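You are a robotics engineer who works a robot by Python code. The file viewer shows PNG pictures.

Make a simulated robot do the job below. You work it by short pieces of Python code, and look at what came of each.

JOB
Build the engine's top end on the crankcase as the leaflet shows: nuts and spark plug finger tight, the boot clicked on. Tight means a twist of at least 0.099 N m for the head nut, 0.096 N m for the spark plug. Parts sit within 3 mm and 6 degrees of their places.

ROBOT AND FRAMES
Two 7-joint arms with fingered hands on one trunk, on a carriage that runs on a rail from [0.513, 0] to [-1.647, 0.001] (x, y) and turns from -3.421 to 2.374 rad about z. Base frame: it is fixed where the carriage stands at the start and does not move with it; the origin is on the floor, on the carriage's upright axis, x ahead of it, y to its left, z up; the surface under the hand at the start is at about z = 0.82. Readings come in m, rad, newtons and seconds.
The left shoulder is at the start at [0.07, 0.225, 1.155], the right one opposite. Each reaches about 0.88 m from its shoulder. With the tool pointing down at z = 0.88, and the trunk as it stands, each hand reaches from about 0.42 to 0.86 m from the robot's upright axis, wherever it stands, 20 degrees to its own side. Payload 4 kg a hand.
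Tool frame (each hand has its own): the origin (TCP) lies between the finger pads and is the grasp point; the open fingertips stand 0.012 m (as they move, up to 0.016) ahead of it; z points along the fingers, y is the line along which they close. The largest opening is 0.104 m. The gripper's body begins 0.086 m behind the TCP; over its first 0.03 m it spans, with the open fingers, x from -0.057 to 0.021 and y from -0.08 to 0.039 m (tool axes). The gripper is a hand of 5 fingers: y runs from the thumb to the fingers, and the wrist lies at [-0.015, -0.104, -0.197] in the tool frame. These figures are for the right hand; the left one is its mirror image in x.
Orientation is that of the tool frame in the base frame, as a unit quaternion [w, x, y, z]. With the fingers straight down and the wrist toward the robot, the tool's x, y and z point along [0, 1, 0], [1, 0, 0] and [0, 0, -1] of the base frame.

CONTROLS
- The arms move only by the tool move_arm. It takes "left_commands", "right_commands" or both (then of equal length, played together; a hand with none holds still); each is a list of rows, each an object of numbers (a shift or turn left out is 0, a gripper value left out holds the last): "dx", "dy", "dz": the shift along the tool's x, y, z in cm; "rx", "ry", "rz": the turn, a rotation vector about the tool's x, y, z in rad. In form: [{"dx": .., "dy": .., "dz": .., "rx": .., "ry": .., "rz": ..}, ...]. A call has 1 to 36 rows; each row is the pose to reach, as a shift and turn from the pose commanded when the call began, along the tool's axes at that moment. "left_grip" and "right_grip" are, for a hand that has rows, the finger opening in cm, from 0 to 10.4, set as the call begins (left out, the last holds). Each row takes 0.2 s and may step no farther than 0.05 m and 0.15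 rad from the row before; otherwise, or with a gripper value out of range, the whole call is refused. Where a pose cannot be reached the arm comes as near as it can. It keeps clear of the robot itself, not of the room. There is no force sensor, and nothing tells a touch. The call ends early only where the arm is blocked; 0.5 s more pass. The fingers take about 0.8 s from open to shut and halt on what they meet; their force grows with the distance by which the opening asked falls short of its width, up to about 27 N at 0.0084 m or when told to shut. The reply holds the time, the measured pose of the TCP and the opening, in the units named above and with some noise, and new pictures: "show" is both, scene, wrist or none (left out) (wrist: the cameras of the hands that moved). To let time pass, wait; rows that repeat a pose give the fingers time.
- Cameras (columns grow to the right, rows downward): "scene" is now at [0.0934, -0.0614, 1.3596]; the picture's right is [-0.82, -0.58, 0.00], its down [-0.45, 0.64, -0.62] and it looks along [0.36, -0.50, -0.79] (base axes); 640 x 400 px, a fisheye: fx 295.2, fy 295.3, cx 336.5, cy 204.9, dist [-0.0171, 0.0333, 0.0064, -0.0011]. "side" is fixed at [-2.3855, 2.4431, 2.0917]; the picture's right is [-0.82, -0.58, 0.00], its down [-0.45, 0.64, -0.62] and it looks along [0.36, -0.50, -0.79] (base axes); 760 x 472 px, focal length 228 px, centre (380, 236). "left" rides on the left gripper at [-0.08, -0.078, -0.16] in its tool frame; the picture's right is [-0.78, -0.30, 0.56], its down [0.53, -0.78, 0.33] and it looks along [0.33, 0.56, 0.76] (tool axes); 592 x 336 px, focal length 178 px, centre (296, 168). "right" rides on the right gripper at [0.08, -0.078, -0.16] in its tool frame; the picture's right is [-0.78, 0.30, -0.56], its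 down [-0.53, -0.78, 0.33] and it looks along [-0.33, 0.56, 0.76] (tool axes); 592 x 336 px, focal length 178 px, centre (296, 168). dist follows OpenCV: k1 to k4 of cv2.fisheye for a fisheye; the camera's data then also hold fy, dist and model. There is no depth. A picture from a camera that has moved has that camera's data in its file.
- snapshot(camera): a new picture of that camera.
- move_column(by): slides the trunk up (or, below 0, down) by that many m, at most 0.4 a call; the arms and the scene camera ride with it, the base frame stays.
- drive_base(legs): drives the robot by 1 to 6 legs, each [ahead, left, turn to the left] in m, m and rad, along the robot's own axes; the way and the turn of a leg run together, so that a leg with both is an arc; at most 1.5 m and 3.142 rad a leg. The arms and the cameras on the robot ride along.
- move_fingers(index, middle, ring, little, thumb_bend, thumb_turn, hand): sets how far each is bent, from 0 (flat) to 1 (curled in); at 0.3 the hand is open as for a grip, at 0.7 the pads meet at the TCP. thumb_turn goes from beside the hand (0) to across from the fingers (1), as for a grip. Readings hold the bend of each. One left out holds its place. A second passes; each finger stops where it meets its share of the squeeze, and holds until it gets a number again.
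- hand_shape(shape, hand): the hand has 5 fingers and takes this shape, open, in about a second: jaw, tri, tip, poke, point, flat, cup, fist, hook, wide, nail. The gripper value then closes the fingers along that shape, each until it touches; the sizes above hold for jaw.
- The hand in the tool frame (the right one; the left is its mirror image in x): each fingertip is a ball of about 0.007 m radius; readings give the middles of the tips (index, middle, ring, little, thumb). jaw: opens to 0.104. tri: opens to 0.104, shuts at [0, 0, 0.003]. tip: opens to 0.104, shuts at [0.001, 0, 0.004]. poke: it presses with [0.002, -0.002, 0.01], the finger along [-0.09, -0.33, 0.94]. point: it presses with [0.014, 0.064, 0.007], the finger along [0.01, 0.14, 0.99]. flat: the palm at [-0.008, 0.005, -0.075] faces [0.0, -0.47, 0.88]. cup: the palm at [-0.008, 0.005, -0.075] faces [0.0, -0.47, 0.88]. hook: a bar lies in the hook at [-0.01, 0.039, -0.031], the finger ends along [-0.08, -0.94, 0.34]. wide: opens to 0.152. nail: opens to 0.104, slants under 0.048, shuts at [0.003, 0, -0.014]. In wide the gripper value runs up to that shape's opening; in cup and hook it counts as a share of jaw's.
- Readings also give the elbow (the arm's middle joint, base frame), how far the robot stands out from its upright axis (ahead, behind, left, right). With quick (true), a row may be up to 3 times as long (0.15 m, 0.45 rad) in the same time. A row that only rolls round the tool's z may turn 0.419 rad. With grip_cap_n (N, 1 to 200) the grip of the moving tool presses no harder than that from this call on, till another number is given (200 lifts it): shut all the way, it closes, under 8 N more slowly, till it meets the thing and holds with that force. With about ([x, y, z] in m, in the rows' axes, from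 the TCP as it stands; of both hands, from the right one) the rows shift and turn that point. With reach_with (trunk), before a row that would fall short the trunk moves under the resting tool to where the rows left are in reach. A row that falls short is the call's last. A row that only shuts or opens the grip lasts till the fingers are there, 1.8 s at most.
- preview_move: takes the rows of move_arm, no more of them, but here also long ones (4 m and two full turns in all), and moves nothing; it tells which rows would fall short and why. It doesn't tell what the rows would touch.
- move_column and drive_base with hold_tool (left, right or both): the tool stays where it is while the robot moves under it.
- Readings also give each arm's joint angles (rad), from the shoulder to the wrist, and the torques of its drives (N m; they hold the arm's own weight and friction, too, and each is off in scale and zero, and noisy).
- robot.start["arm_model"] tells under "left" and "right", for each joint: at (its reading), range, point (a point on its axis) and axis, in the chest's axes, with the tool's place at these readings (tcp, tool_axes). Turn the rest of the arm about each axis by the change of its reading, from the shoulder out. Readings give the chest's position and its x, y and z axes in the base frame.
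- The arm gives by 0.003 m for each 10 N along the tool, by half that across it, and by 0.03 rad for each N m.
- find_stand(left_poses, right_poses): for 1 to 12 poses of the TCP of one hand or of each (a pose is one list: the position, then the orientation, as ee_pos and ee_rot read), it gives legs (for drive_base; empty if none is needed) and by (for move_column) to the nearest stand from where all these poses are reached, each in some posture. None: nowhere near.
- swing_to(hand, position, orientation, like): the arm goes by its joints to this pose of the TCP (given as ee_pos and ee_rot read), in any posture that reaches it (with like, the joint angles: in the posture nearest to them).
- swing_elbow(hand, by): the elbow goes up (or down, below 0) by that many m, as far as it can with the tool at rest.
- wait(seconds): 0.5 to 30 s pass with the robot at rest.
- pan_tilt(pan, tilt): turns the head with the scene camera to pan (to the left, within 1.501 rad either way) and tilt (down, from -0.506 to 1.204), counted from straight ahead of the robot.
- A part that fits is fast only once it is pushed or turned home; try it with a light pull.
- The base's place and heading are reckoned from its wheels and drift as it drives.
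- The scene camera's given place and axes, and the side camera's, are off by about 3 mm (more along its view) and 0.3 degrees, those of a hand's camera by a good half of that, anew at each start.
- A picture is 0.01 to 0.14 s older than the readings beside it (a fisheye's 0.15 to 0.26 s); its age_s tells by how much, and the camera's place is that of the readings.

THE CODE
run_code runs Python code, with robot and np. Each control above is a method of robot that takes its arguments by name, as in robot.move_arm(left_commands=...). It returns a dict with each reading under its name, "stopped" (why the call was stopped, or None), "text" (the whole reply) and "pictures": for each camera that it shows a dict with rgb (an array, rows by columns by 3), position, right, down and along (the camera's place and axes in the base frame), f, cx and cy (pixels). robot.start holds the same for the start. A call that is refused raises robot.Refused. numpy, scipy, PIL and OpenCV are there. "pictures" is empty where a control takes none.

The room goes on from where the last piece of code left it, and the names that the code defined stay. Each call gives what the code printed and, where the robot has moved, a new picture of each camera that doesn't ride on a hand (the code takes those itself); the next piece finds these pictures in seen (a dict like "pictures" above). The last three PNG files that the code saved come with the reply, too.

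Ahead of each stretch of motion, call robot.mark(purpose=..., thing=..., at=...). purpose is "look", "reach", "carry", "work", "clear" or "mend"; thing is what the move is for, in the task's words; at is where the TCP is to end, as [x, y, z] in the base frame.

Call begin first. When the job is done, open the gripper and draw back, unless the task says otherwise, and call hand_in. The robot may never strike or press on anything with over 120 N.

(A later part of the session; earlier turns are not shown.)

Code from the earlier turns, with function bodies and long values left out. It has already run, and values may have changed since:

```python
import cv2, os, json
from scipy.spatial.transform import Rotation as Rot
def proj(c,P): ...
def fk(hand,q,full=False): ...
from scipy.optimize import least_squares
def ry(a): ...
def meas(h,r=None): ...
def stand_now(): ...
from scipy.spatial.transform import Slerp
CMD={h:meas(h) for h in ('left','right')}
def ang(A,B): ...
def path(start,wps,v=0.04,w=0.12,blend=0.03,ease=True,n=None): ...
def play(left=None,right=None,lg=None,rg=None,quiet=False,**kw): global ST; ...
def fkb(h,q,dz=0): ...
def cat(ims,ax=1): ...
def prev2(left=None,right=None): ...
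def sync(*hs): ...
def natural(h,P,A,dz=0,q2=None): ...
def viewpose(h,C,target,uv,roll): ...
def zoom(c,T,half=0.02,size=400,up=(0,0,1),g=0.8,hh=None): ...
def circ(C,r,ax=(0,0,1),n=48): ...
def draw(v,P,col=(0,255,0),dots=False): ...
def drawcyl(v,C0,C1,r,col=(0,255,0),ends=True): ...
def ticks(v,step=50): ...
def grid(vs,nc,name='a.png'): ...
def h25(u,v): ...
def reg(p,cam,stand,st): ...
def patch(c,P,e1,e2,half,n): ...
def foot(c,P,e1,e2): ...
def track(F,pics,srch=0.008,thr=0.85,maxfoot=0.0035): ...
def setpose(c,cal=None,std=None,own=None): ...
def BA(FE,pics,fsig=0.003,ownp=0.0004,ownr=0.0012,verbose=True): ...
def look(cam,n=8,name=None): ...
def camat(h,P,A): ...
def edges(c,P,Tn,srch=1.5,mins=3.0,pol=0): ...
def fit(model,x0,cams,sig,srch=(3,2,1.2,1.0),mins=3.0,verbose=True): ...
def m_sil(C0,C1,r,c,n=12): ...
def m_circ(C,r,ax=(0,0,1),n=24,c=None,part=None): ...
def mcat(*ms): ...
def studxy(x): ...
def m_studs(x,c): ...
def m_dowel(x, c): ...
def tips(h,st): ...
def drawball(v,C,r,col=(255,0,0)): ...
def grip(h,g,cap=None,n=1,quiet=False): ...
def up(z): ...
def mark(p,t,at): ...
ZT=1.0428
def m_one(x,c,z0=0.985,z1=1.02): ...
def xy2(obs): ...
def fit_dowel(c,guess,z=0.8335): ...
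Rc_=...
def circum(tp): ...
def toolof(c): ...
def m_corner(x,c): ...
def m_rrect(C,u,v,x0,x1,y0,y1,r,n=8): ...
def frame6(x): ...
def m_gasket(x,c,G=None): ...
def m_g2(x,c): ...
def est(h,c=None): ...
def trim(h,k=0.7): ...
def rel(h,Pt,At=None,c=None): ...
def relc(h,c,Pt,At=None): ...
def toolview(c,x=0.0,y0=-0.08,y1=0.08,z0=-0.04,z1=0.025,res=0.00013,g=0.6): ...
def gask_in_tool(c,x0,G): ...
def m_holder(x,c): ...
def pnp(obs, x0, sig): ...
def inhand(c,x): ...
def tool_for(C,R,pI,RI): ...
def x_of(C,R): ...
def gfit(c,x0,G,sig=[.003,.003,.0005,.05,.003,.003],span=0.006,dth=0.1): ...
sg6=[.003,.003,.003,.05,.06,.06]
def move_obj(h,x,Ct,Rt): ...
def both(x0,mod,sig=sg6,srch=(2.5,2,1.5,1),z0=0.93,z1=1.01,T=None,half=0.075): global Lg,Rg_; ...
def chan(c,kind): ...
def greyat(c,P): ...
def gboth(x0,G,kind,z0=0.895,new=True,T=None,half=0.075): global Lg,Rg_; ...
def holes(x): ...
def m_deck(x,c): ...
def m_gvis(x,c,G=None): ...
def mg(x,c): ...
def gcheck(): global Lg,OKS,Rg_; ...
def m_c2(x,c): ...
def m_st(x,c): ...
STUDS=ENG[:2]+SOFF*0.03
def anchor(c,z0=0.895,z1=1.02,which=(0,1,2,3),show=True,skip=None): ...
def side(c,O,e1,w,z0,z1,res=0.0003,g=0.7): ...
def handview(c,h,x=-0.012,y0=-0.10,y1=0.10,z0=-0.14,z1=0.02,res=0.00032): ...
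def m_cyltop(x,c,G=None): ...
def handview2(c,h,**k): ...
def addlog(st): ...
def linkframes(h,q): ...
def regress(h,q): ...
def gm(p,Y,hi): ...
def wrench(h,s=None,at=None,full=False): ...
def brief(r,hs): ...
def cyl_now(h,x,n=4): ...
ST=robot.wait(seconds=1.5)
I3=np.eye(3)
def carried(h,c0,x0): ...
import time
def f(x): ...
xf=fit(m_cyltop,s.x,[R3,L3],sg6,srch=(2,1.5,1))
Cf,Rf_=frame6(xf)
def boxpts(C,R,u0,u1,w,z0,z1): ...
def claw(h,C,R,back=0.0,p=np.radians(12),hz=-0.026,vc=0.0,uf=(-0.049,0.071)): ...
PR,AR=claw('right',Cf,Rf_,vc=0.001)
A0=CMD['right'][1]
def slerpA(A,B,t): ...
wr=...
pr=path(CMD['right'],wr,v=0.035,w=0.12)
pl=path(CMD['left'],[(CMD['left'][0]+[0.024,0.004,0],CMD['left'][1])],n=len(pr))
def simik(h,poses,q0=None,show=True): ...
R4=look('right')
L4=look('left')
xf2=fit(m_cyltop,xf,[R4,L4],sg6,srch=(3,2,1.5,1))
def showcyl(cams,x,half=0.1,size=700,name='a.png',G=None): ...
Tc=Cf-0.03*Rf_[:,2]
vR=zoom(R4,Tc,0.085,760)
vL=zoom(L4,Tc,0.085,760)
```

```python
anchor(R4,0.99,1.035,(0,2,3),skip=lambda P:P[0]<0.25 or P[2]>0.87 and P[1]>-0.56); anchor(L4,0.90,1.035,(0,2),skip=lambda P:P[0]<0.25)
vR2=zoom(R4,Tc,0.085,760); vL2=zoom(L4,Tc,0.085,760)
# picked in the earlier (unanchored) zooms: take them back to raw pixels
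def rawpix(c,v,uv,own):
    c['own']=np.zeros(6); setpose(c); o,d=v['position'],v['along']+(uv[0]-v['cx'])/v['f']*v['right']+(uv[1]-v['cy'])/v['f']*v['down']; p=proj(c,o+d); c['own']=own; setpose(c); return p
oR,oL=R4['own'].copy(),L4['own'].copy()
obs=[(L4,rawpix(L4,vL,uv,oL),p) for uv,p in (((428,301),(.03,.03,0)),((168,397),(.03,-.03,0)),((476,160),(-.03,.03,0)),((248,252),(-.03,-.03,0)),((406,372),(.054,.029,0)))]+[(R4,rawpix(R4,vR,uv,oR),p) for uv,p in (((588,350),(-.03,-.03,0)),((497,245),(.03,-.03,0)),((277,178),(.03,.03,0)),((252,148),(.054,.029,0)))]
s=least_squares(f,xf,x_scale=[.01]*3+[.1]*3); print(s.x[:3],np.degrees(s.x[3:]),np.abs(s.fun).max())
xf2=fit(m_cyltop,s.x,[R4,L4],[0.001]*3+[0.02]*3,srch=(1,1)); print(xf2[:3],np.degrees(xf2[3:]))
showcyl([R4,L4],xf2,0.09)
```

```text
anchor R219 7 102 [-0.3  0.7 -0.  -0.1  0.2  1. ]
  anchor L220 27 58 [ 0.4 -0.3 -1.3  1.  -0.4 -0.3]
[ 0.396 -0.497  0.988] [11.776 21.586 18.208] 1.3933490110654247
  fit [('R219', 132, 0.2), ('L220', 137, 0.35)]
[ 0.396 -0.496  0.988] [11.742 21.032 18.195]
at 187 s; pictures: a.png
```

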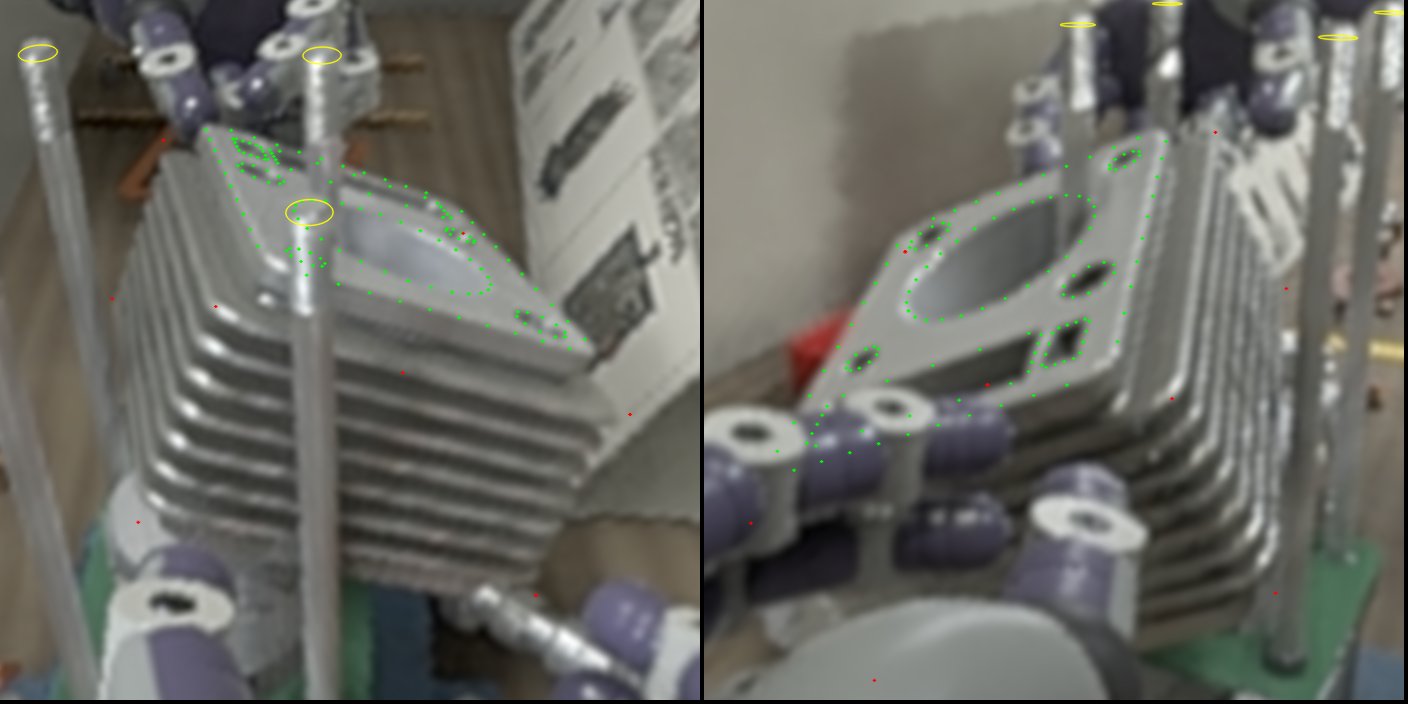

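```python
np.set_printoptions(precision=4,suppress=True,linewidth=160)
Cf,Rf_=frame6(xf2); print(Cf,Rf_)
for hz in (-0.02,-0.026,-0.035):
  for vv in (-0.038,0.0,0.008,0.034,0.038,0.041):
    p=Cf+Rf_@[-0.057,vv,hz]; print(hz,vv,p,'dist to D',round(np.linalg.norm(p[:2]-STUDS[3])*1000,1))
for z in (0.95,0.97,0.99,1.01): print(z,Rf_.T@(np.r_[STUDS[3],z]-Cf), Rf_.T@(np.r_[STUDS[0],z]-Cf))
print('bottom centre',Cf-0.07*Rf_[:,2], 'B',STUDS[1])
```

```text
[ 0.3964 -0.496   0.9881] [[ 0.9423 -0.1375  0.3052]
 [ 0.246   0.9028 -0.3528]
 [-0.227   0.4076  0.8845]]
-0.02 -0.038 [ 0.3418 -0.5372  0.9678] dist to D 59.6
-0.02 0.0 [ 0.3365 -0.5029  0.9833] dist to D 25.4
-0.02 0.008 [ 0.3354 -0.4957  0.9866] dist to D 18.4
-0.02 0.034 [ 0.3319 -0.4722  0.9972] dist to D 8.9
-0.02 0.038 [ 0.3313 -0.4686  0.9988] dist to D 11.8
-0.02 0.041 [ 0.3309 -0.4659  1.    ] dist to D 14.2
-0.026 -0.038 [ 0.3399 -0.5351  0.9625] dist to D 57.1
-0.026 0.0 [ 0.3347 -0.5008  0.978 ] dist to D 22.7
-0.026 0.008 [ 0.3336 -0.4936  0.9813] dist to D 15.6
-0.026 0.034 [ 0.33   -0.4701  0.9919] dist to D 9.9
-0.026 0.038 [ 0.3295 -0.4665  0.9935] dist to D 13.3
-0.026 0.041 [ 0.3291 -0.4638  0.9947] dist to D 15.9
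-0.035 -0.038 [ 0.3372 -0.5319  0.9546] dist to D 53.5
-0.035 0.0 [ 0.332  -0.4976  0.97  ] dist to D 18.8
-0.035 0.008 [ 0.3309 -0.4904  0.9733] dist to D 11.6
-0.035 0.034 [ 0.3273 -0.4669  0.9839] dist to D 12.6
-0.035 0.038 [ 0.3267 -0.4633  0.9855] dist to D 16.2
-0.035 0.041 [ 0.3263 -0.4606  0.9868] dist to D 18.9
0.95 [-0.0529  0.0089 -0.0607] [ 0.0184  0.0548 -0.0636]
0.97 [-0.0574  0.0171 -0.043 ] [ 0.0139  0.063  -0.0459]
0.99 [-0.0619  0.0252 -0.0253] [ 0.0094  0.0711 -0.0282]
1.01 [-0.0665  0.0334 -0.0076] [ 0.0048  0.0793 -0.0105]
bottom centre [ 0.375  -0.4713  0.9261] B [ 0.3868 -0.4795]
at 187 s; pictures: none, as the robot has not moved
```

```python
def claw(h,C,R,back=0.0,p=None,hz=None,vc=0.0,uf=(-0.049,0.071)):
    u,v,n=R.T; s=1 if h=='right' else -1
    p=np.radians(12 if p is None else p); hz={'right':-0.032,'left':-0.026}[h] if hz is None else hz
    zt=s*u*np.cos(p)-n*np.sin(p); yt=-v; A=np.c_[np.cross(yt,zt),yt,zt]
    mid=np.asarray(C)+u*(uf[0] if s>0 else uf[1])+n*hz+v*vc-s*u*(0.0075+back)   # mean of index and thumb ball centres
    return mid-A@[s*0.0045,0,0.0035],A
PR,AR=claw('right',Cf,Rf_,back=0.007,hz=-0.029,vc=0.001); PL,AL=claw('left',Cf,Rf_,back=0.007,p=22,hz=-0.024)
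print(PR,PL, AL.T@(np.array([0.597,-0.463,0.887])-PL))
tR=np.array(ST['right_fingertips']); print(PR+tR@AR.T)
pr=path(CMD['right'],[(PR+[-0.022,0,0.002],AR),(PR,AR)],n=9)
pl=path(CMD['left'],[(PL+[0.016,0.006,0.012],slerpA(CMD['left'][1],AL,0.8)),(PL,AL)],n=9)
o=simik('left',pl)
for P,A in pl: print((Rf_.T@(P+A@[-0.009,0.037,0.004]-Cf)),(Rf_.T@(P+A@[0.009,0.037,0.004]-Cf)),(Rf_.T@(P+A@[0,-0.038,0.003]-Cf)))
```

```text
[ 0.3223 -0.5002  0.975 ] [ 0.4734 -0.4642  0.9438] [ 0.0605  0.039  -0.1154]
[[ 0.3361 -0.5366  0.9647]
 [ 0.3276 -0.5307  0.9505]
 [ 0.2609 -0.5038  0.98  ]
 [ 0.2502 -0.5019  0.9737]
 [ 0.3195 -0.4641  0.9895]]
[[ 0.5678  0.9294 -1.5686  1.2428  0.589   0.9079  1.8484  0.7619 -0.1698  1.2403]
 [ 0.5736  0.9373 -1.5759  1.2635  0.6032  0.862   1.8777  0.7636 -0.1696  1.2426]
 [ 0.5805  0.9447 -1.5838  1.2836  0.6168  0.816   1.9078  0.7652 -0.1696  1.2449]
 [ 0.5887  0.9515 -1.5923  1.3031  0.6298  0.77    1.9389  0.7667 -0.1699  1.2473]
 [ 0.5982  0.9577 -1.6015  1.3217  0.642   0.7239  1.9712  0.768  -0.1704  1.2497]
 [ 0.6083  0.9603 -1.6109  1.3386  0.6545  0.6764  2.003   0.7686 -0.1716  1.2514]
 [ 0.6179  0.9569 -1.6194  1.3528  0.6684  0.6263  2.0326  0.768  -0.1737  1.2517]
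 [ 0.6266  0.9465 -1.6265  1.3637  0.6843  0.5733  2.0593  0.7659 -0.1768  1.2505]
 [ 0.6296  0.9364 -1.6284  1.3668  0.6941  0.5447  2.0699  0.7638 -0.1789  1.2487]] [ 0.6296  0.9364 -1.6284  1.3668  0.6941  0.5447  2.0699  0.7638 -0.1789  1.2487]
[ 0.0903 -0.0043  0.0173] [ 0.096  -0.0114  0.0018] [ 0.1114  0.0606 -0.015 ]
[ 0.0911 -0.0086  0.0138] [ 0.097  -0.0147 -0.002 ] [ 0.1101  0.0584 -0.0154]
[ 0.0919 -0.0127  0.0103] [ 0.098  -0.018  -0.0058] [ 0.1088  0.0561 -0.0159]
[ 0.0927 -0.0167  0.0067] [ 0.099  -0.0211 -0.0096] [ 0.1074  0.0537 -0.0163]
[ 0.0936 -0.0207  0.0031] [ 0.1    -0.0241 -0.0134] [ 0.1061  0.0512 -0.0167]
[ 0.0934 -0.0248 -0.0014] [ 0.1    -0.0272 -0.018 ] [ 0.1036  0.0482 -0.0178]
[ 0.0913 -0.0293 -0.0074] [ 0.098  -0.0307 -0.024 ] [ 0.0992  0.0447 -0.0204]
[ 0.0871 -0.0342 -0.015 ] [ 0.0938 -0.0347 -0.0317] [ 0.0926  0.0405 -0.0247]
[ 0.0834 -0.037  -0.02  ] [ 0.0901 -0.037  -0.0367] [ 0.0876  0.038  -0.028 ]
at 187 s; pictures: none, as the robot has not moved
```

```python
def handclear(h,P,A,Q):
    """rough distance from point Q to the hand body (slab) and wrist"""
    q=A.T@(np.asarray(Q)-P); 
    if h=='left': q=q*[-1,1,1]
    d=np.array([0,.88,.47]); nn=np.array([0,-.47,.88]); r=q-[-0.008,0.005,-0.075]
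    b=np.array([q[0],r@d,r@nn]); lo=np.array([-0.058,-0.075,-0.031]); hi=np.array([0.024,0.035,0.0])
    d1=np.linalg.norm(np.maximum(0,np.maximum(lo-b,b-hi)))
    a0=np.array([-0.015,-0.045,-0.13]); a1=np.array([-0.015,-0.104,-0.197]); t=np.clip((q-a0)@(a1-a0)/((a1-a0)@(a1-a0)),0,1)
    return min(d1,np.linalg.norm(q-a0-t*(a1-a0))-0.045)
PLUG=np.array([0.597,-0.463,0.887])
print([round(handclear('left',P,A,PLUG)*1000) for P,A in [CMD['left']]+pl])
pl=path(CMD['left'],[(PL+[0.017,0.007,0.016],AL),(PL,AL)],n=9,v=0.01)
print([round(handclear('left',P,A,PLUG)*1000) for P,A in pl])
print([round(min((Rf_.T@(P+A@t-Cf))[0] for t in ([-0.009,0.037,0.004],[0.009,0.037,0.004],[0,-0.038,0.003]))*1000-78) for P,A in pl])
print([round(ang(a[1],b[1]),3) for a,b in zip([CMD['left']]+pl,pl)])
```

```text
[39, 37, 33, 29, 25, 21, 17, 15, 17, 21]
[37, 32, 27, 22, 19, 17, 17, 19, 21]
[13, 14, 15, 14, 14, 14, 12, 8, 5]
[np.float64(0.046), np.float64(0.092), np.float64(0.09), np.float64(0.053), np.float64(0.055), np.float64(0.07), np.float64(0.039), np.float64(0.0), np.float64(0.0)]
at 187 s; pictures: none, as the robot has not moved
```

```python
r=play(left=pl,right=pr,lg=6.0)
R5=look('right'); L5=look('left'); S5=look('scene')
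xf3=fit(m_cyltop,xf2,[R5,L5],[0.001]*3+[0.02]*3,srch=(1.5,1,1)); print(xf3[:3],np.degrees(xf3[3:]))
for h in ('left','right'): print(h,((tips(h,ST)-Cf)@Rf_*1000).round(1)[[0,1,4]].tolist())
showcyl([R5,L5,S5],xf3,0.09,600)
```

```text
t 189.1 stopped: None
  left [ 0.4717 -0.465   0.9443] err [-1.7 -0.8  0.5] [-0.1 -0.2 -0. ] gap 0.0593 F [0.1 0.3 0. ] q [0.62, 0.93, -1.62, 1.36, 0.68, 0.54, 2.07]
  right [ 0.3234 -0.501   0.9751] err [ 1.1 -0.8  0.1] [-0.2 -0.2 -0.1] gap 0.0626 F [ 1.3 -0.7 -1.1] q [0.26, 0.25, -0.54, 1.45, 1.09, -0.86, 0.69]
  fit [('R221', 141, 0.19), ('L222', 135, 0.31)]
[ 0.3968 -0.4955  0.9889] [11.7529 21.4095 18.5643]
left [[81.2, -36.2, -19.3], [88.3, -36.9, -36.5], [85.6, 38.1, -28.0]]
right [[-60.7, -38.7, -23.9], [-64.0, -38.0, -41.1], [-64.1, 39.1, -32.8]]
at 189 s; pictures: scene, side, a.png
```

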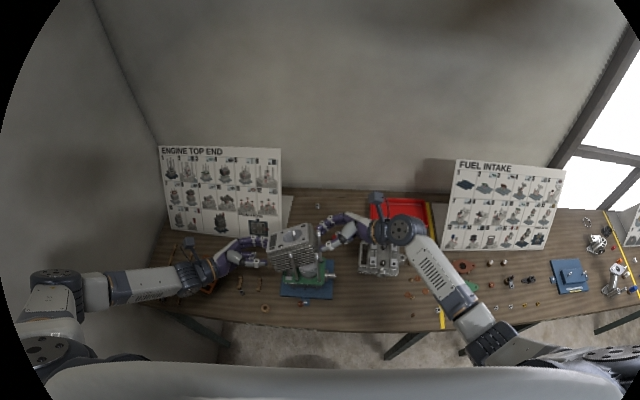

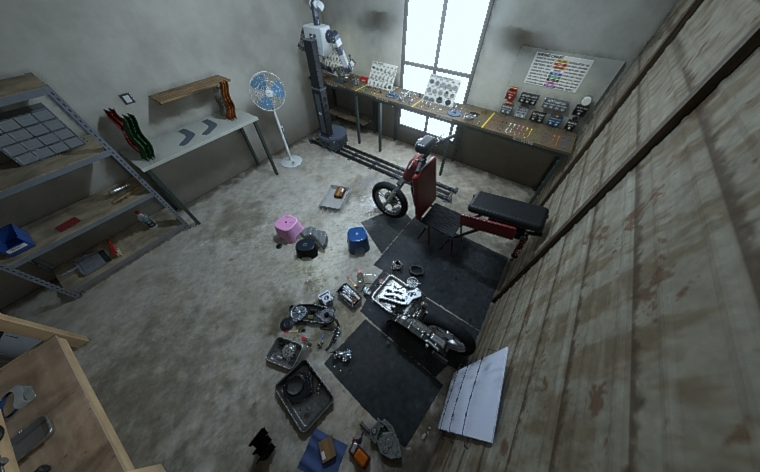

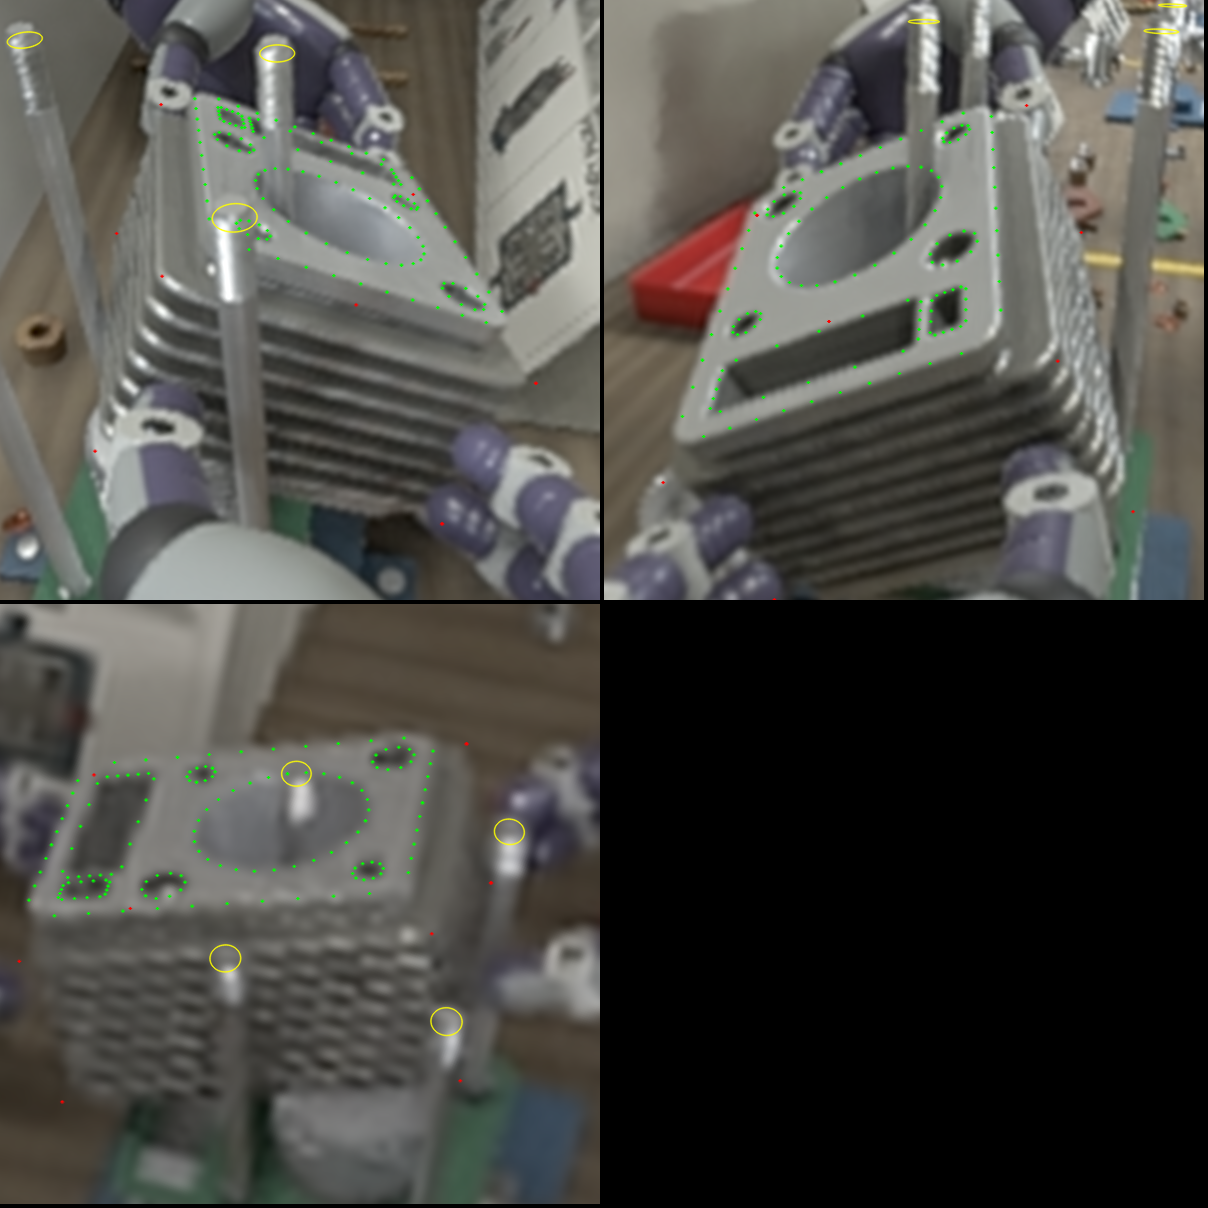

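```python
Cf,Rf_=frame6(xf3); u_=Rf_[:,0]
def both(L,R,n=None,v=0.02,w=0.06,blend=0.02,**kw):
    if n is None: n=max(len(path(CMD['left'],L,v,w,blend)),len(path(CMD['right'],R,v,w,blend)))
    return play(left=path(CMD['left'],L,v,w,blend,n=n),right=path(CMD['right'],R,v,w,blend,n=n),**kw)
def shiftc(h,d): return (CMD[h][0]+np.asarray(d,float),CMD[h][1])
r=both([shiftc('left',-0.013*u_)],[shiftc('right',0.013*u_+0.001*Rf_[:,1])],n=5,grip_cap_n=200)
for h in ('left','right'): print(h,(np.array(ST[h+'_fingertips'])*1000).round(0)[[0,1,4]].tolist(),((tips(h,ST)-Cf)@Rf_*1000).round(1)[[0,1,4]].tolist(),wrench(h)@Rf_)
print(ST['text'][:600])
```

```text
t 190.6 stopped: None
  left [ 0.467  -0.4678  0.9457] err [ 5.9 -0.4 -1.1] [ 0.3 -0.5  0.7] gap 0.0597 F [-9.1 -1.   2.9] q [0.62, 0.93, -1.6, 1.38, 0.7, 0.5, 2.06]
  right [ 0.3301 -0.4979  0.9726] err [-4.3 -1.8  0.2] [-0.7  0.  -0.8] gap 0.063 F [10.9  2.4 -3.9] q [0.25, 0.23, -0.55, 1.45, 1.06, -0.84, 0.71]
left [[-7.0, 37.0, 4.0], [9.0, 37.0, 4.0], [0.0, -39.0, 3.0]] [[76.8, -39.6, -20.7], [83.2, -39.2, -35.8], [79.4, 36.4, -28.1]] [-9.479   1.4843  0.064 ]
right [[9.0, 39.0, 5.0], [-8.0, 38.0, 5.0], [-0.0, -41.0, 3.0]] [[-53.9, -38.8, -25.6], [-57.1, -38.3, -42.9], [-56.2, 41.0, -35.8]] [11.8013 -0.9074 -0.9113]
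t: 190.6
left_ee_pos: [0.467, -0.4678, 0.9457]
left_ee_rot: [-0.105, 0.725, 0.199, -0.651]
left_finger_gap: 0.0597
left_shape: tri
left_bend: [0.47, 0.47, 0.95, 0.96, 0.47, 1.0]
left_fingertips: [[-0.0073, 0.0371, 0.0042], [0.0091, 0.0366, 0.004], [0.0237, -0.0071, -0.0559], [0.0367, -0.0085, -0.0615], [0.0005, -0.0389, 0.0033]]
left_joint angles: [0.616, 0.93, -1.599, 1.384, 0.703, 0.504, 2.056]
left_joint torques: [10.69, 2.08, 7.71, 6.61, -0.21, 2.52, -0.2]
left_elbow: [0.7643, -0.1763, 1.2498]
right_ee_pos: [0.3301, -0.4979, 0.9726]
right_ee_rot: [-0.207, 0.838, -0.05, 0.502]
right_finger_
at 191 s; pictures: scene, side
```

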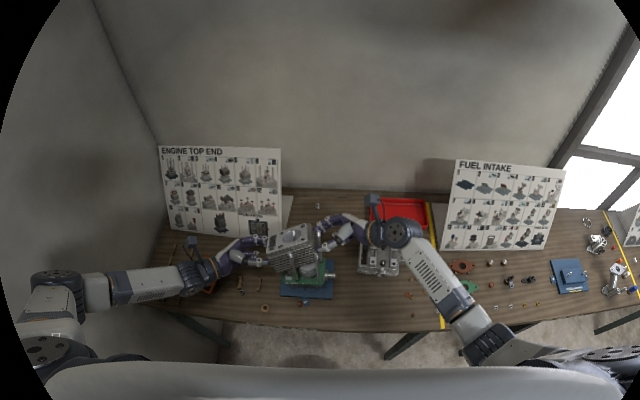

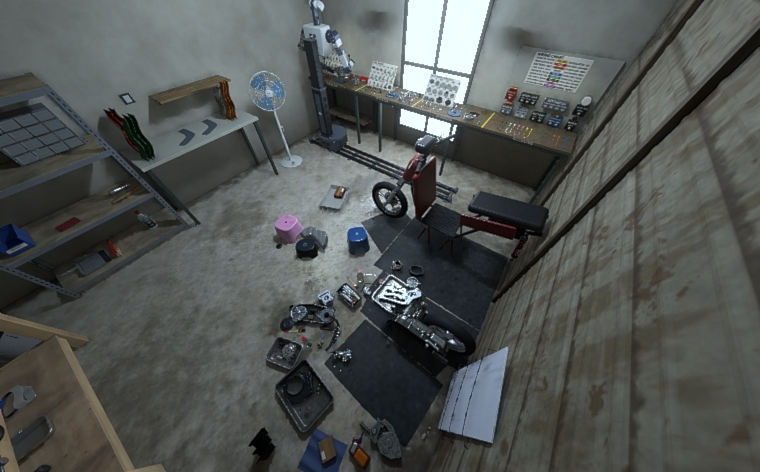

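```python
r=both([shiftc('left',-0.007*u_)],[shiftc('right',0.007*u_)],n=3)
def status():
    for h in ('left','right'): print(h,(np.array(ST[h+'_fingertips'])*1000).round(0)[[0,1,4]].tolist(),((tips(h,ST)-Cf)@Rf_*1000).round(1)[[0,1,4]].tolist(),wrench(h)@Rf_)
R6=look('right',4); L6=look('left',4)
xf4=fit(m_cyltop,xf3,[R6,L6],[0.002]*3+[0.03]*3,srch=(2,1.5,1,1)); print(xf4[:3],np.degrees(xf4[3:])); Cf,Rf_=frame6(xf4); status()
showcyl([R6,L6],xf4,0.09,600)
```

```text
t 195.0 stopped: None
  left [ 0.4645 -0.4692  0.9462] err [ 9.9 -0.  -2.2] [ 0.5 -0.5  1. ] gap 0.0606 F [-16.6  -2.9   2.9] q [0.61, 0.93, -1.59, 1.39, 0.71, 0.49, 2.05]
  right [ 0.3309 -0.4988  0.9733] err [-10.1  -4.4   2.5] [-0.7  0.  -0.8] gap 0.0622 F [19.4  2.5 -6.7] q [0.25, 0.23, -0.55, 1.45, 1.05, -0.84, 0.71]
  fit [('R224', 138, 0.23), ('L225', 137, 0.27)]
[ 0.398  -0.4945  0.9886] [13.1738 20.9705 19.3758]
left [[-8.0, 37.0, 4.0], [9.0, 37.0, 4.0], [2.0, -39.0, 3.0]] [[72.1, -41.9, -18.2], [78.9, -42.0, -34.4], [76.9, 34.0, -27.3]] [-16.9886   1.1578  -1.8295]
right [[8.0, 37.0, 4.0], [-8.0, 38.0, 5.0], [-1.0, -39.0, 3.0]] [[-56.3, -36.7, -26.0], [-58.4, -38.1, -42.5], [-55.7, 39.5, -35.6]] [20.3487 -3.5756 -0.4459]
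at 195 s; pictures: scene, side, a.png
```

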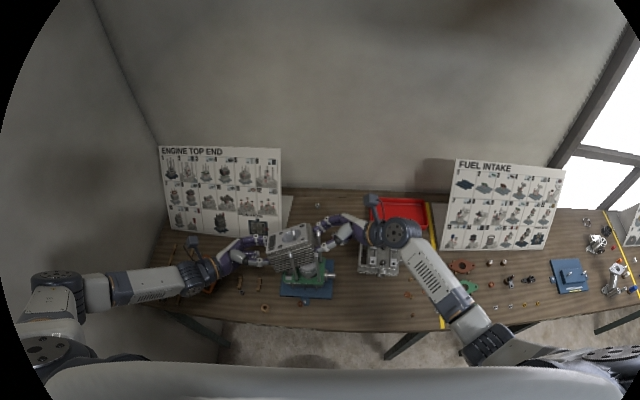

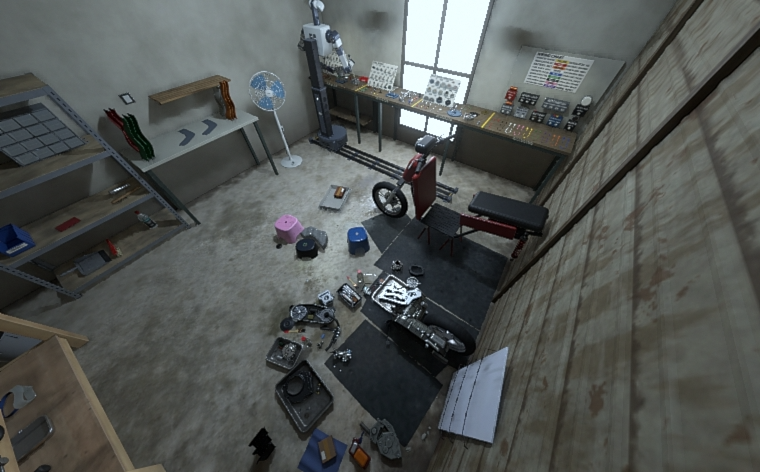

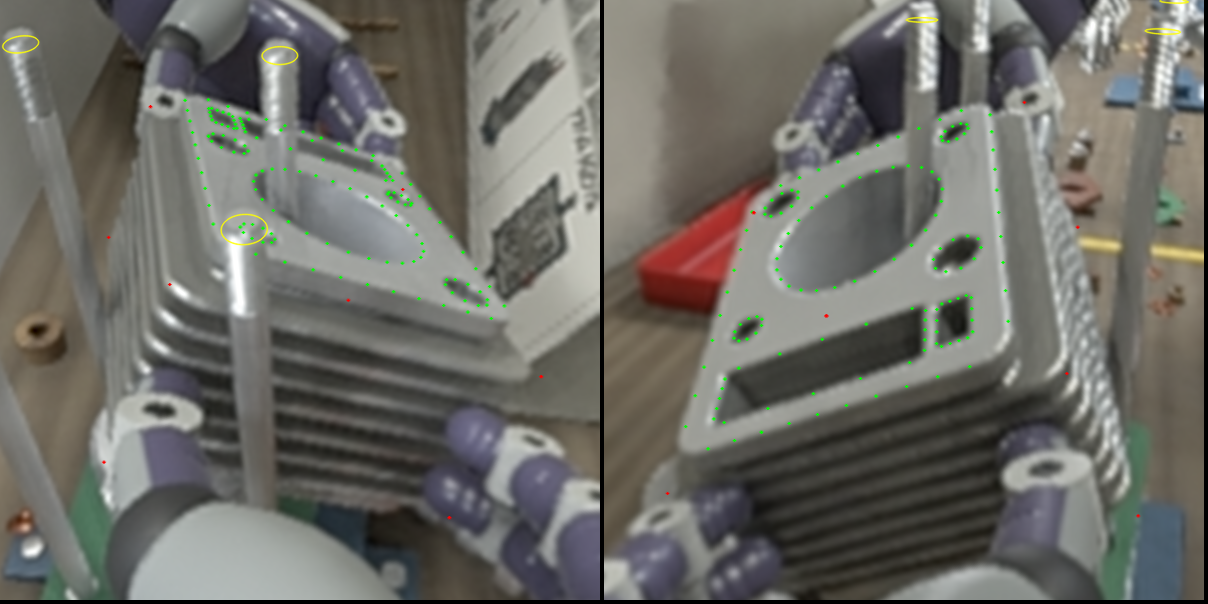

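```python
class Two:
    """both commands held rigid to the object frame"""
    def __init__(s,C,R): s.rel={h:(R.T@(CMD[h][0]-C),R.T@CMD[h][1]) for h in ('left','right')}; s.C,s.R=np.array(C),R.copy(); s.sq=0.0; s.roll=0.0
    def hands(s,C,R,sq,roll):
        out={}
        for h,sg in (('left',-1),('right',1)):
            p,a=s.rel[h]; p=p+[sg*sq,0,0]
            if h=='left' and roll:
                piv=p+a@[-0.0045,0,0.0035]; Q=ry(np.radians(roll)); p=piv+Q@(p-piv); a=Q@a
            out[h]=(C+R@p,R@a)
        return out
    def plan(s,wps,v=0.012,w=0.04,blend=0.012,n=None,sq=None,roll=None,sqn=3):
        ps=path((s.C,s.R),[(np.array(c,float),r) for c,r in wps],v,w,blend,n=n); N=len(ps)
        sq=s.sq if sq is None else sq; roll=s.roll if roll is None else roll
        H=[s.hands(C,R,s.sq+(sq-s.sq)*min(1,(i+1)/min(sqn,N)),s.roll+(roll-s.roll)*(i+1)/N) for i,(C,R) in enumerate(ps)]
        s.nxt=(ps[-1],sq,roll); return [h['left'] for h in H],[h['right'] for h in H]
    def go(s,wps,**kw):
        l,r=s.plan(wps,**kw); t0=time.time(); res=play(left=l,right=r); (s.C,s.R),s.sq,s.roll=s.nxt; print('rows',len(l)); return res
TW=Two(Cf,Rf_)
wps=[(Cf+[-0.0005,0.001,0.009],slerpA(Rf_,I3,0.10)),([0.393,-0.487,1.03],I3),([0.393,-0.487,1.125],I3),([0.3568,-0.4495,1.125],I3),([0.3568,-0.4495,0.954],I3)]
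for roll in (0,8):
    l,r_=TW.plan(wps[:2],roll=roll); print('left z axis',l[-1][1][:,2])
    T2=Two(Cf,Rf_); T2.C,T2.R,T2.roll=np.array(wps[1][0]),I3,roll; l2,r2=T2.plan(wps[2:])
    o=simik('left',l+l2)
o=simik('right',r_+r2)
```

```text
left z axis [-0.9194  0.0181 -0.3929]
[[ 0.6237  0.9236 -1.5941  1.3987  0.6944  0.4938  2.0409  0.7589 -0.1803  1.2475]
 [ 0.6684  0.9584 -1.5859  1.4358  0.6175  0.4812  1.9479  0.7665 -0.1824  1.2608]
 [ 0.716   0.987  -1.5812  1.4689  0.5363  0.4689  1.8614  0.7726 -0.1849  1.2731]
 [ 0.7619  1.0195 -1.5806  1.5175  0.4765  0.4462  1.8104  0.7791 -0.1854  1.2859]
 [ 0.875   1.1272 -1.6087  1.6931  0.4542  0.3554  1.8931  0.7981 -0.1755  1.3215]
 [ 0.8464  1.1877 -1.5457  1.8579  0.4936  0.2449  1.8474  0.8068 -0.1592  1.331 ]
 [ 0.6588  1.1295 -1.424   1.8311  0.5476  0.237   1.6988  0.7977 -0.1523  1.3   ]
 [ 0.5831  1.0228 -1.4299  1.6531  0.5326  0.3357  1.6493  0.7789 -0.16    1.2667]
 [ 0.5373  0.9029 -1.4549  1.4411  0.51    0.4509  1.6307  0.754  -0.1696  1.234 ]] [ 0.527   0.8633 -1.4641  1.3692  0.5025  0.4892  1.6301  0.7449 -0.1728  1.2241]
left z axis [-0.9651  0.0181 -0.2611]
[[ 0.6183  0.9208 -1.5907  1.3938  0.6983  0.5029  2.0403  0.7583 -0.1798  1.2463]
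 [ 0.6417  0.9403 -1.5722  1.401   0.6364  0.5424  1.9527  0.7626 -0.1811  1.2536]
 [ 0.6768  0.9514 -1.5662  1.3956  0.5636  0.5903  1.8824  0.7652 -0.1853  1.2607]
 [ 0.7145  0.9702 -1.5655  1.4122  0.5092  0.6173  1.8458  0.7692 -0.188   1.2696]
 [ 0.7968  1.0869 -1.5641  1.6053  0.5038  0.5141  1.8978  0.7912 -0.1763  1.3043]
 [ 0.771   1.152  -1.5115  1.7785  0.5554  0.4058  1.8342  0.8015 -0.1599  1.3158]
 [ 0.6479  1.093  -1.4615  1.7439  0.6054  0.4162  1.7048  0.7916 -0.1571  1.2897]
 [ 0.5917  0.9797 -1.4864  1.5509  0.5833  0.524   1.6792  0.7705 -0.1675  1.2571]
 [ 0.5502  0.8494 -1.5158  1.3185  0.5571  0.6475  1.68    0.7418 -0.1785  1.2235]] [ 0.5395  0.8055 -1.525   1.2382  0.549   0.6889  1.685   0.7312 -0.1819  1.2132]
[[ 0.2437  0.2137 -0.5586  1.4504  1.0477 -0.8312  0.7099 -0.0125 -0.178   1.106 ]
 [ 0.1367  0.2121 -0.5247  1.5072  1.1259 -0.6407  0.5548 -0.0138 -0.1436  1.0975]
 [ 0.0543  0.1905 -0.5036  1.5018  1.3774 -0.4598  0.2224 -0.008  -0.1163  1.0922]
 [-0.0123  0.1224 -0.4303  1.4925  1.6224 -0.4331 -0.1263  0.0129 -0.0938  1.0878]
 [-0.0044  0.1829 -0.4686  1.6951  1.2637 -0.4179  0.329  -0.0068 -0.0969  1.0904]
 [-0.0793  0.2141 -0.414   1.8584  1.1374 -0.4853  0.4749 -0.0191 -0.0728  1.0921]
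 [-0.1209  0.2869 -0.4456  1.8031  1.3878 -0.3969  0.2394 -0.0432 -0.0602  1.0981]
 [-0.1337  0.1969 -0.389   1.5986  1.7077 -0.4585 -0.1988 -0.0145 -0.0545  1.092 ]
 [-0.1167  0.0776 -0.2818  1.3566  1.8677 -0.597  -0.5185  0.024  -0.0589  1.0871]] [-0.1005  0.0472 -0.2504  1.2738  1.9035 -0.6391 -0.6022  0.0339 -0.0642  1.0864]
at 195 s; pictures: none, as the robot has not moved
```

```python
mark('mend','cylinder',[0.338,-0.487,1.0])
r=TW.go([(Cf+[-0.0005,0.001,0.009],slerpA(Rf_,I3,0.10)),(Cf+[-0.001,0.002,0.014],slerpA(Rf_,I3,0.25))],sq=0.003,roll=2,n=6,sqn=2)
def cyl2(x0,n=3,sig=[0.003]*3+[0.04]*3):
    global Rc_,Lc_,Cf,Rf_
    Rc_=look('right',n); Lc_=look('left',n)
    x=fit(m_cyltop,x0,[Rc_,Lc_],sig,srch=(3,2,1.5,1,1)); print('cyl',x[:3],np.degrees(x[3:]).round(2),'cmd',TW.C,np.degrees(x_of(TW.C,TW.R)[3:]).round(2)); Cf,Rf_=frame6(x); status(); return x
def follow(xold,cold):
    P,A=meas('right'); p,R=inhand(cold,xold); return x_of(P+A@p,A@R)
xf5=cyl2(follow(xf4,R6))
showcyl([Rc_,Lc_],xf5,0.09,600)
```

```text
t 196.8 stopped: None
  left [ 0.4704 -0.4751  0.9571] err [15.8 -0.1 -7.9] [ 0.8 -1.3  1.3] gap 0.0606 F [-21.3  -0.1  11.9] q [0.62, 0.95, -1.56, 1.4, 0.68, 0.5, 1.97]
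  right [ 0.3347 -0.4951  0.9784] err [-9.7 -4.5 -1.6] [-0.3  0.5 -1.2] gap 0.0622 F [22.2  3.6  0.8] q [0.17, 0.23, -0.53, 1.5, 1.07, -0.71, 0.64]
rows 6
  fit [('R226', 104, 0.41), ('L227', 92, 0.33)]
cyl [ 0.4004 -0.4947  0.9978] [11.1  17.53 14.33] cmd [ 0.397  -0.4925  1.0026] [ 9.79 16.17 14.07]
left [[-6.0, 39.0, 3.0], [10.0, 40.0, 4.0], [6.0, -38.0, 2.0]] [[73.5, -44.5, -20.6], [78.4, -45.9, -36.2], [80.2, 31.3, -33.1]] [-22.594    7.1365   5.7969]
right [[11.0, 38.0, 4.0], [-8.0, 38.0, 5.0], [-1.0, -36.0, 3.0]] [[-55.6, -35.3, -22.9], [-58.9, -35.7, -42.1], [-54.1, 38.9, -36.2]] [21.9381  0.3224  5.0874]
at 197 s; pictures: scene, side, a.png
```

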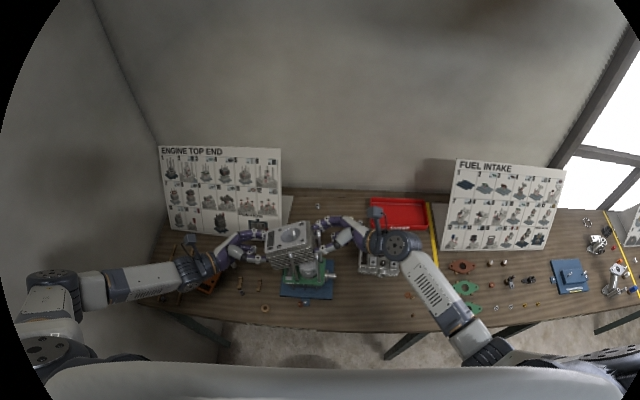

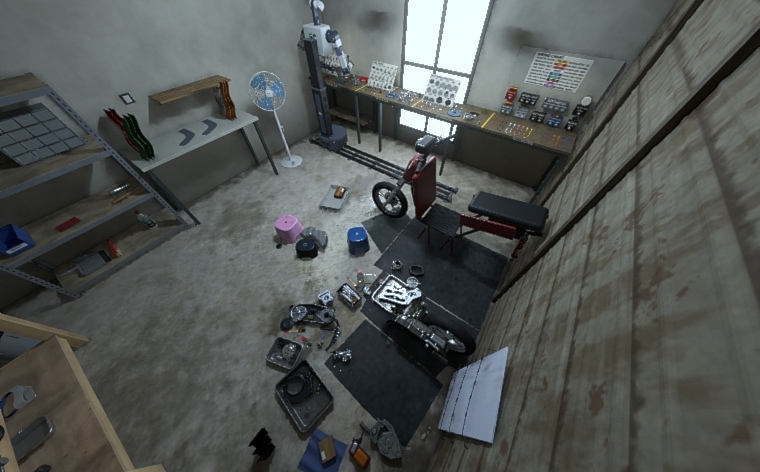

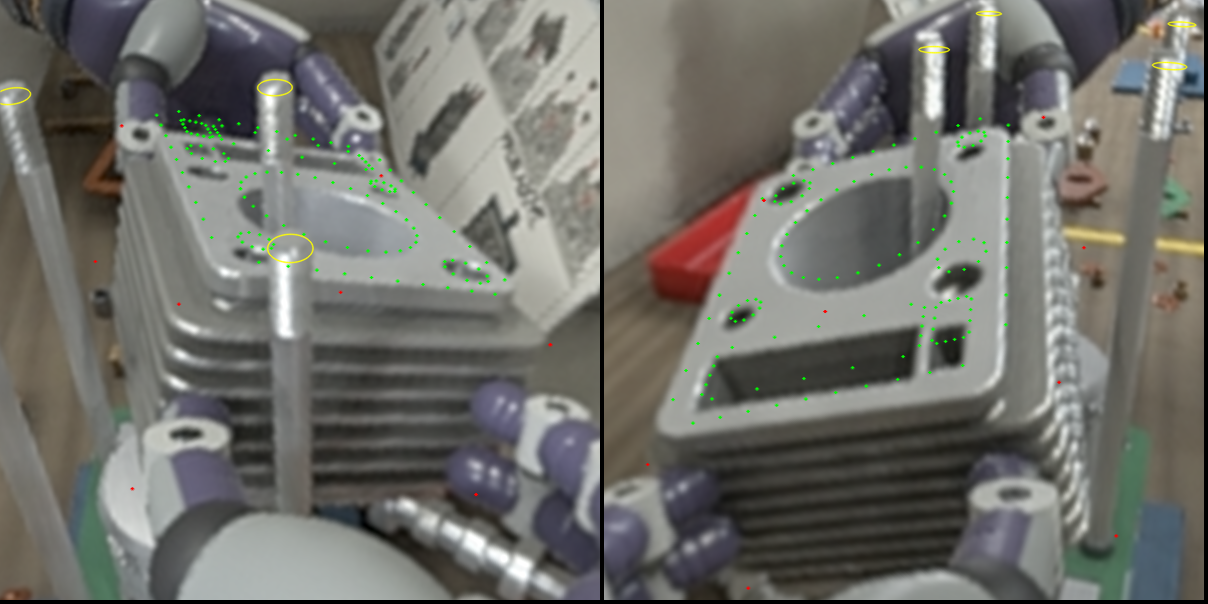

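```python
C_,R_=frame6(xf5); vR=zoom(Rc_,C_-0.03*R_[:,2],0.09,600); vL=zoom(Lc_,C_-0.03*R_[:,2],0.09,600)
obs=[(vL,uv,p) for uv,p in (((353,278),(.03,.03,0)),((136,317),(.03,-.03,0)),((366,152),(-.03,.03,0)),((184,190),(-.03,-.03,0)),((346,347),(.054,.029,0)))]+[(vR,uv,p) for uv,p in (((465,270),(-.03,-.03,0)),((383,187),(.03,-.03,0)),((207,172),(.03,.03,0)),((250,254),(-.03,.03,0)))]
s=least_squares(f,xf5,x_scale=[.01]*3+[.1]*3); print(s.x[:3],np.degrees(s.x[3:]),np.abs(s.fun).max())
xf5=cyl2(s.x,sig=[0.001]*3+[0.02]*3)
showcyl([Rc_,Lc_],xf5,0.09,600)
```

```text
[ 0.4011 -0.4948  0.9947] [10.7154 12.8042 15.1093] 3.595253349904681
  fit [('R228', 141, 0.25), ('L229', 133, 0.24)]
cyl [ 0.4003 -0.4954  0.9944] [11.02 13.14 15.67] cmd [ 0.397  -0.4925  1.0026] [ 9.79 16.17 14.07]
left [[-6.0, 39.0, 3.0], [10.0, 40.0, 4.0], [6.0, -38.0, 2.0]] [[74.3, -40.4, -17.8], [79.8, -40.7, -33.3], [80.2, 36.1, -24.7]] [-22.8955   6.4175   5.4438]
right [[11.0, 38.0, 4.0], [-8.0, 38.0, 5.0], [-1.0, -36.0, 3.0]] [[-54.8, -32.8, -24.3], [-57.4, -31.9, -43.5], [-53.9, 42.2, -32.3]] [21.7343  0.252   5.9009]
at 197 s; pictures: a.png
```

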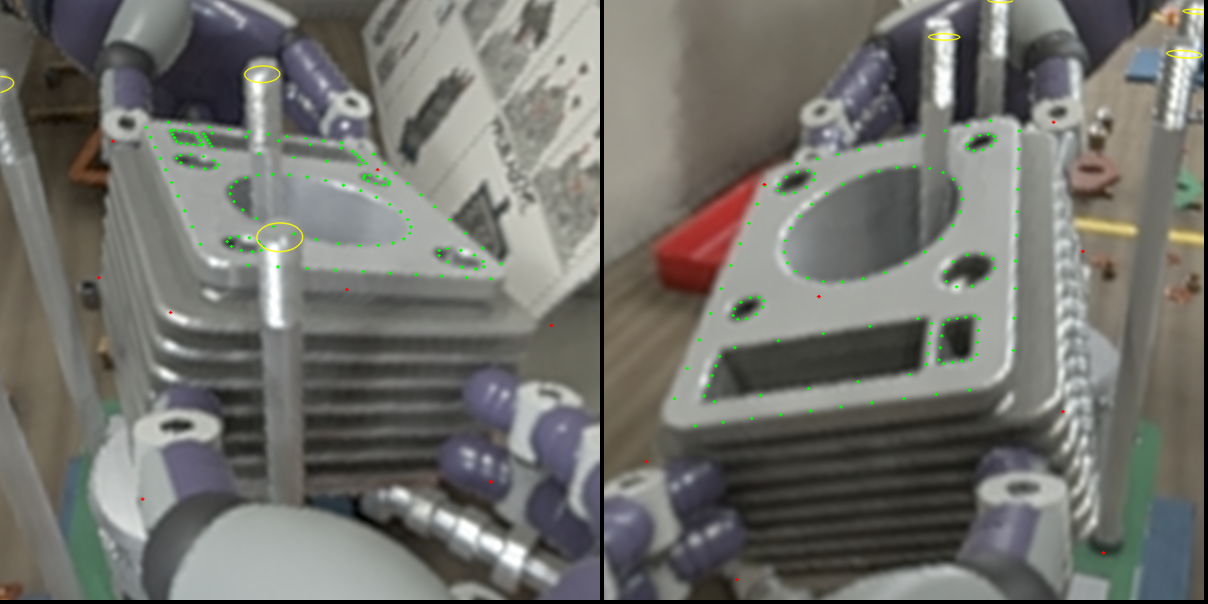

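```python
def aim(TW,x,Ct,Rt,k=1.0):
    C,R=frame6(x); Q=Rt@R.T
    Q=Rot.from_rotvec(k*Rot.from_matrix(Q).as_rotvec()).as_matrix()
    return np.asarray(Ct)+(TW.C-C), Q@TW.R
c6=Rc_
tgt=aim(TW,xf5,[0.393,-0.487,1.02],I3); tgt=(tgt[0],slerpA(tgt[1],I3,0.4)); print(tgt)
r=TW.go([tgt],roll=13,n=8)
def track2(x0):
    global Rc_,Lc_
    Rc_=look('right',3); Lc_=look('left',3); best=None
    gs=[]
    for c in (Rc_,Lc_):
        g=cv2.GaussianBlur(np.asarray(c['rgb'],np.float32),(0,0),0.9); gs.append(np.minimum(np.sqrt((cv2.Sobel(g,cv2.CV_32F,1,0)**2+cv2.Sobel(g,cv2.CV_32F,0,1)**2).sum(2)),120))
    P0=m_cyltop(np.zeros(6),Rc_)[0]; rng=np.random.default_rng(0); mu=np.array(x0,float); sd=np.array([.003,.003,.004,.03,.05,.04])
    for it in range(8):
        X=mu+rng.normal(size=(400,6))*sd; Pw=np.array([C+P0@R.T for C,R in map(frame6,X)]); sc=0
        for c,M in zip((Rc_,Lc_),gs):
            uv=proj(c,Pw).astype(np.float32); sc=sc+cv2.remap(M,uv[...,0],uv[...,1],cv2.INTER_LINEAR).sum(1)
        E=X[np.argsort(-sc)[:20]]; mu=E.mean(0); sd=0.5*sd+0.55*E.std(0)
    return mu
def cyl2(x0,sig=[0.002]*3+[0.03]*3):
    global Cf,Rf_
    x=fit(m_cyltop,track2(x0),[Rc_,Lc_],sig,srch=(2,1.5,1,1)); print('cyl',x[:3],np.degrees(x[3:]).round(2),'cmd',TW.C,np.degrees(x_of(TW.C,TW.R)[3:]).round(2)); Cf,Rf_=frame6(x); status(); return x
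xf6=cyl2(follow(xf5,c6))
showcyl([Rc_,Lc_],xf6,0.09,600)
```

```text
(array([ 0.3897, -0.4841,  1.0282]), array([[ 0.9997,  0.0064, -0.0216],
       [-0.007 ,  0.9996, -0.0276],
       [ 0.0214,  0.0278,  0.9994]]))
t 198.8 stopped: None
  left [ 0.4716 -0.4883  0.9997] err [16.  -1.6 -3. ] [ 0.4 -1.   1.6] gap 0.0613 F [-23.    2.8   6.8] q [0.69, 0.95, -1.56, 1.36, 0.53, 0.67, 1.88]
  right [ 0.3331 -0.4844  0.9884] err [-11.4  -3.2  -4.7] [ 0.4  0.3 -1.4] gap 0.0613 F [22.7  0.   5.5] q [-0.02, 0.16, -0.45, 1.48, 1.73, -0.39, -0.18]
rows 8
  fit [('R230', 141, 0.21), ('L231', 143, 0.27)]
cyl [ 0.3917 -0.4848  1.0214] [ 0.38 -2.4  -0.89] cmd [ 0.3897 -0.4841  1.0282] [-0.38  1.58 -1.24]
left [[-8.0, 36.0, 4.0], [9.0, 39.0, 2.0], [7.0, -40.0, 3.0]] [[73.8, -39.0, -19.0], [79.1, -41.2, -35.2], [78.5, 37.1, -27.5]] [-22.8482   2.6526   7.2973]
right [[9.0, 37.0, 4.0], [-8.0, 38.0, 5.0], [1.0, -39.0, 4.0]] [[-56.0, -36.0, -26.9], [-58.1, -35.4, -44.0], [-53.1, 40.7, -29.2]] [22.7978 -0.3297  5.183 ]
at 199 s; pictures: scene, side, a.png
```

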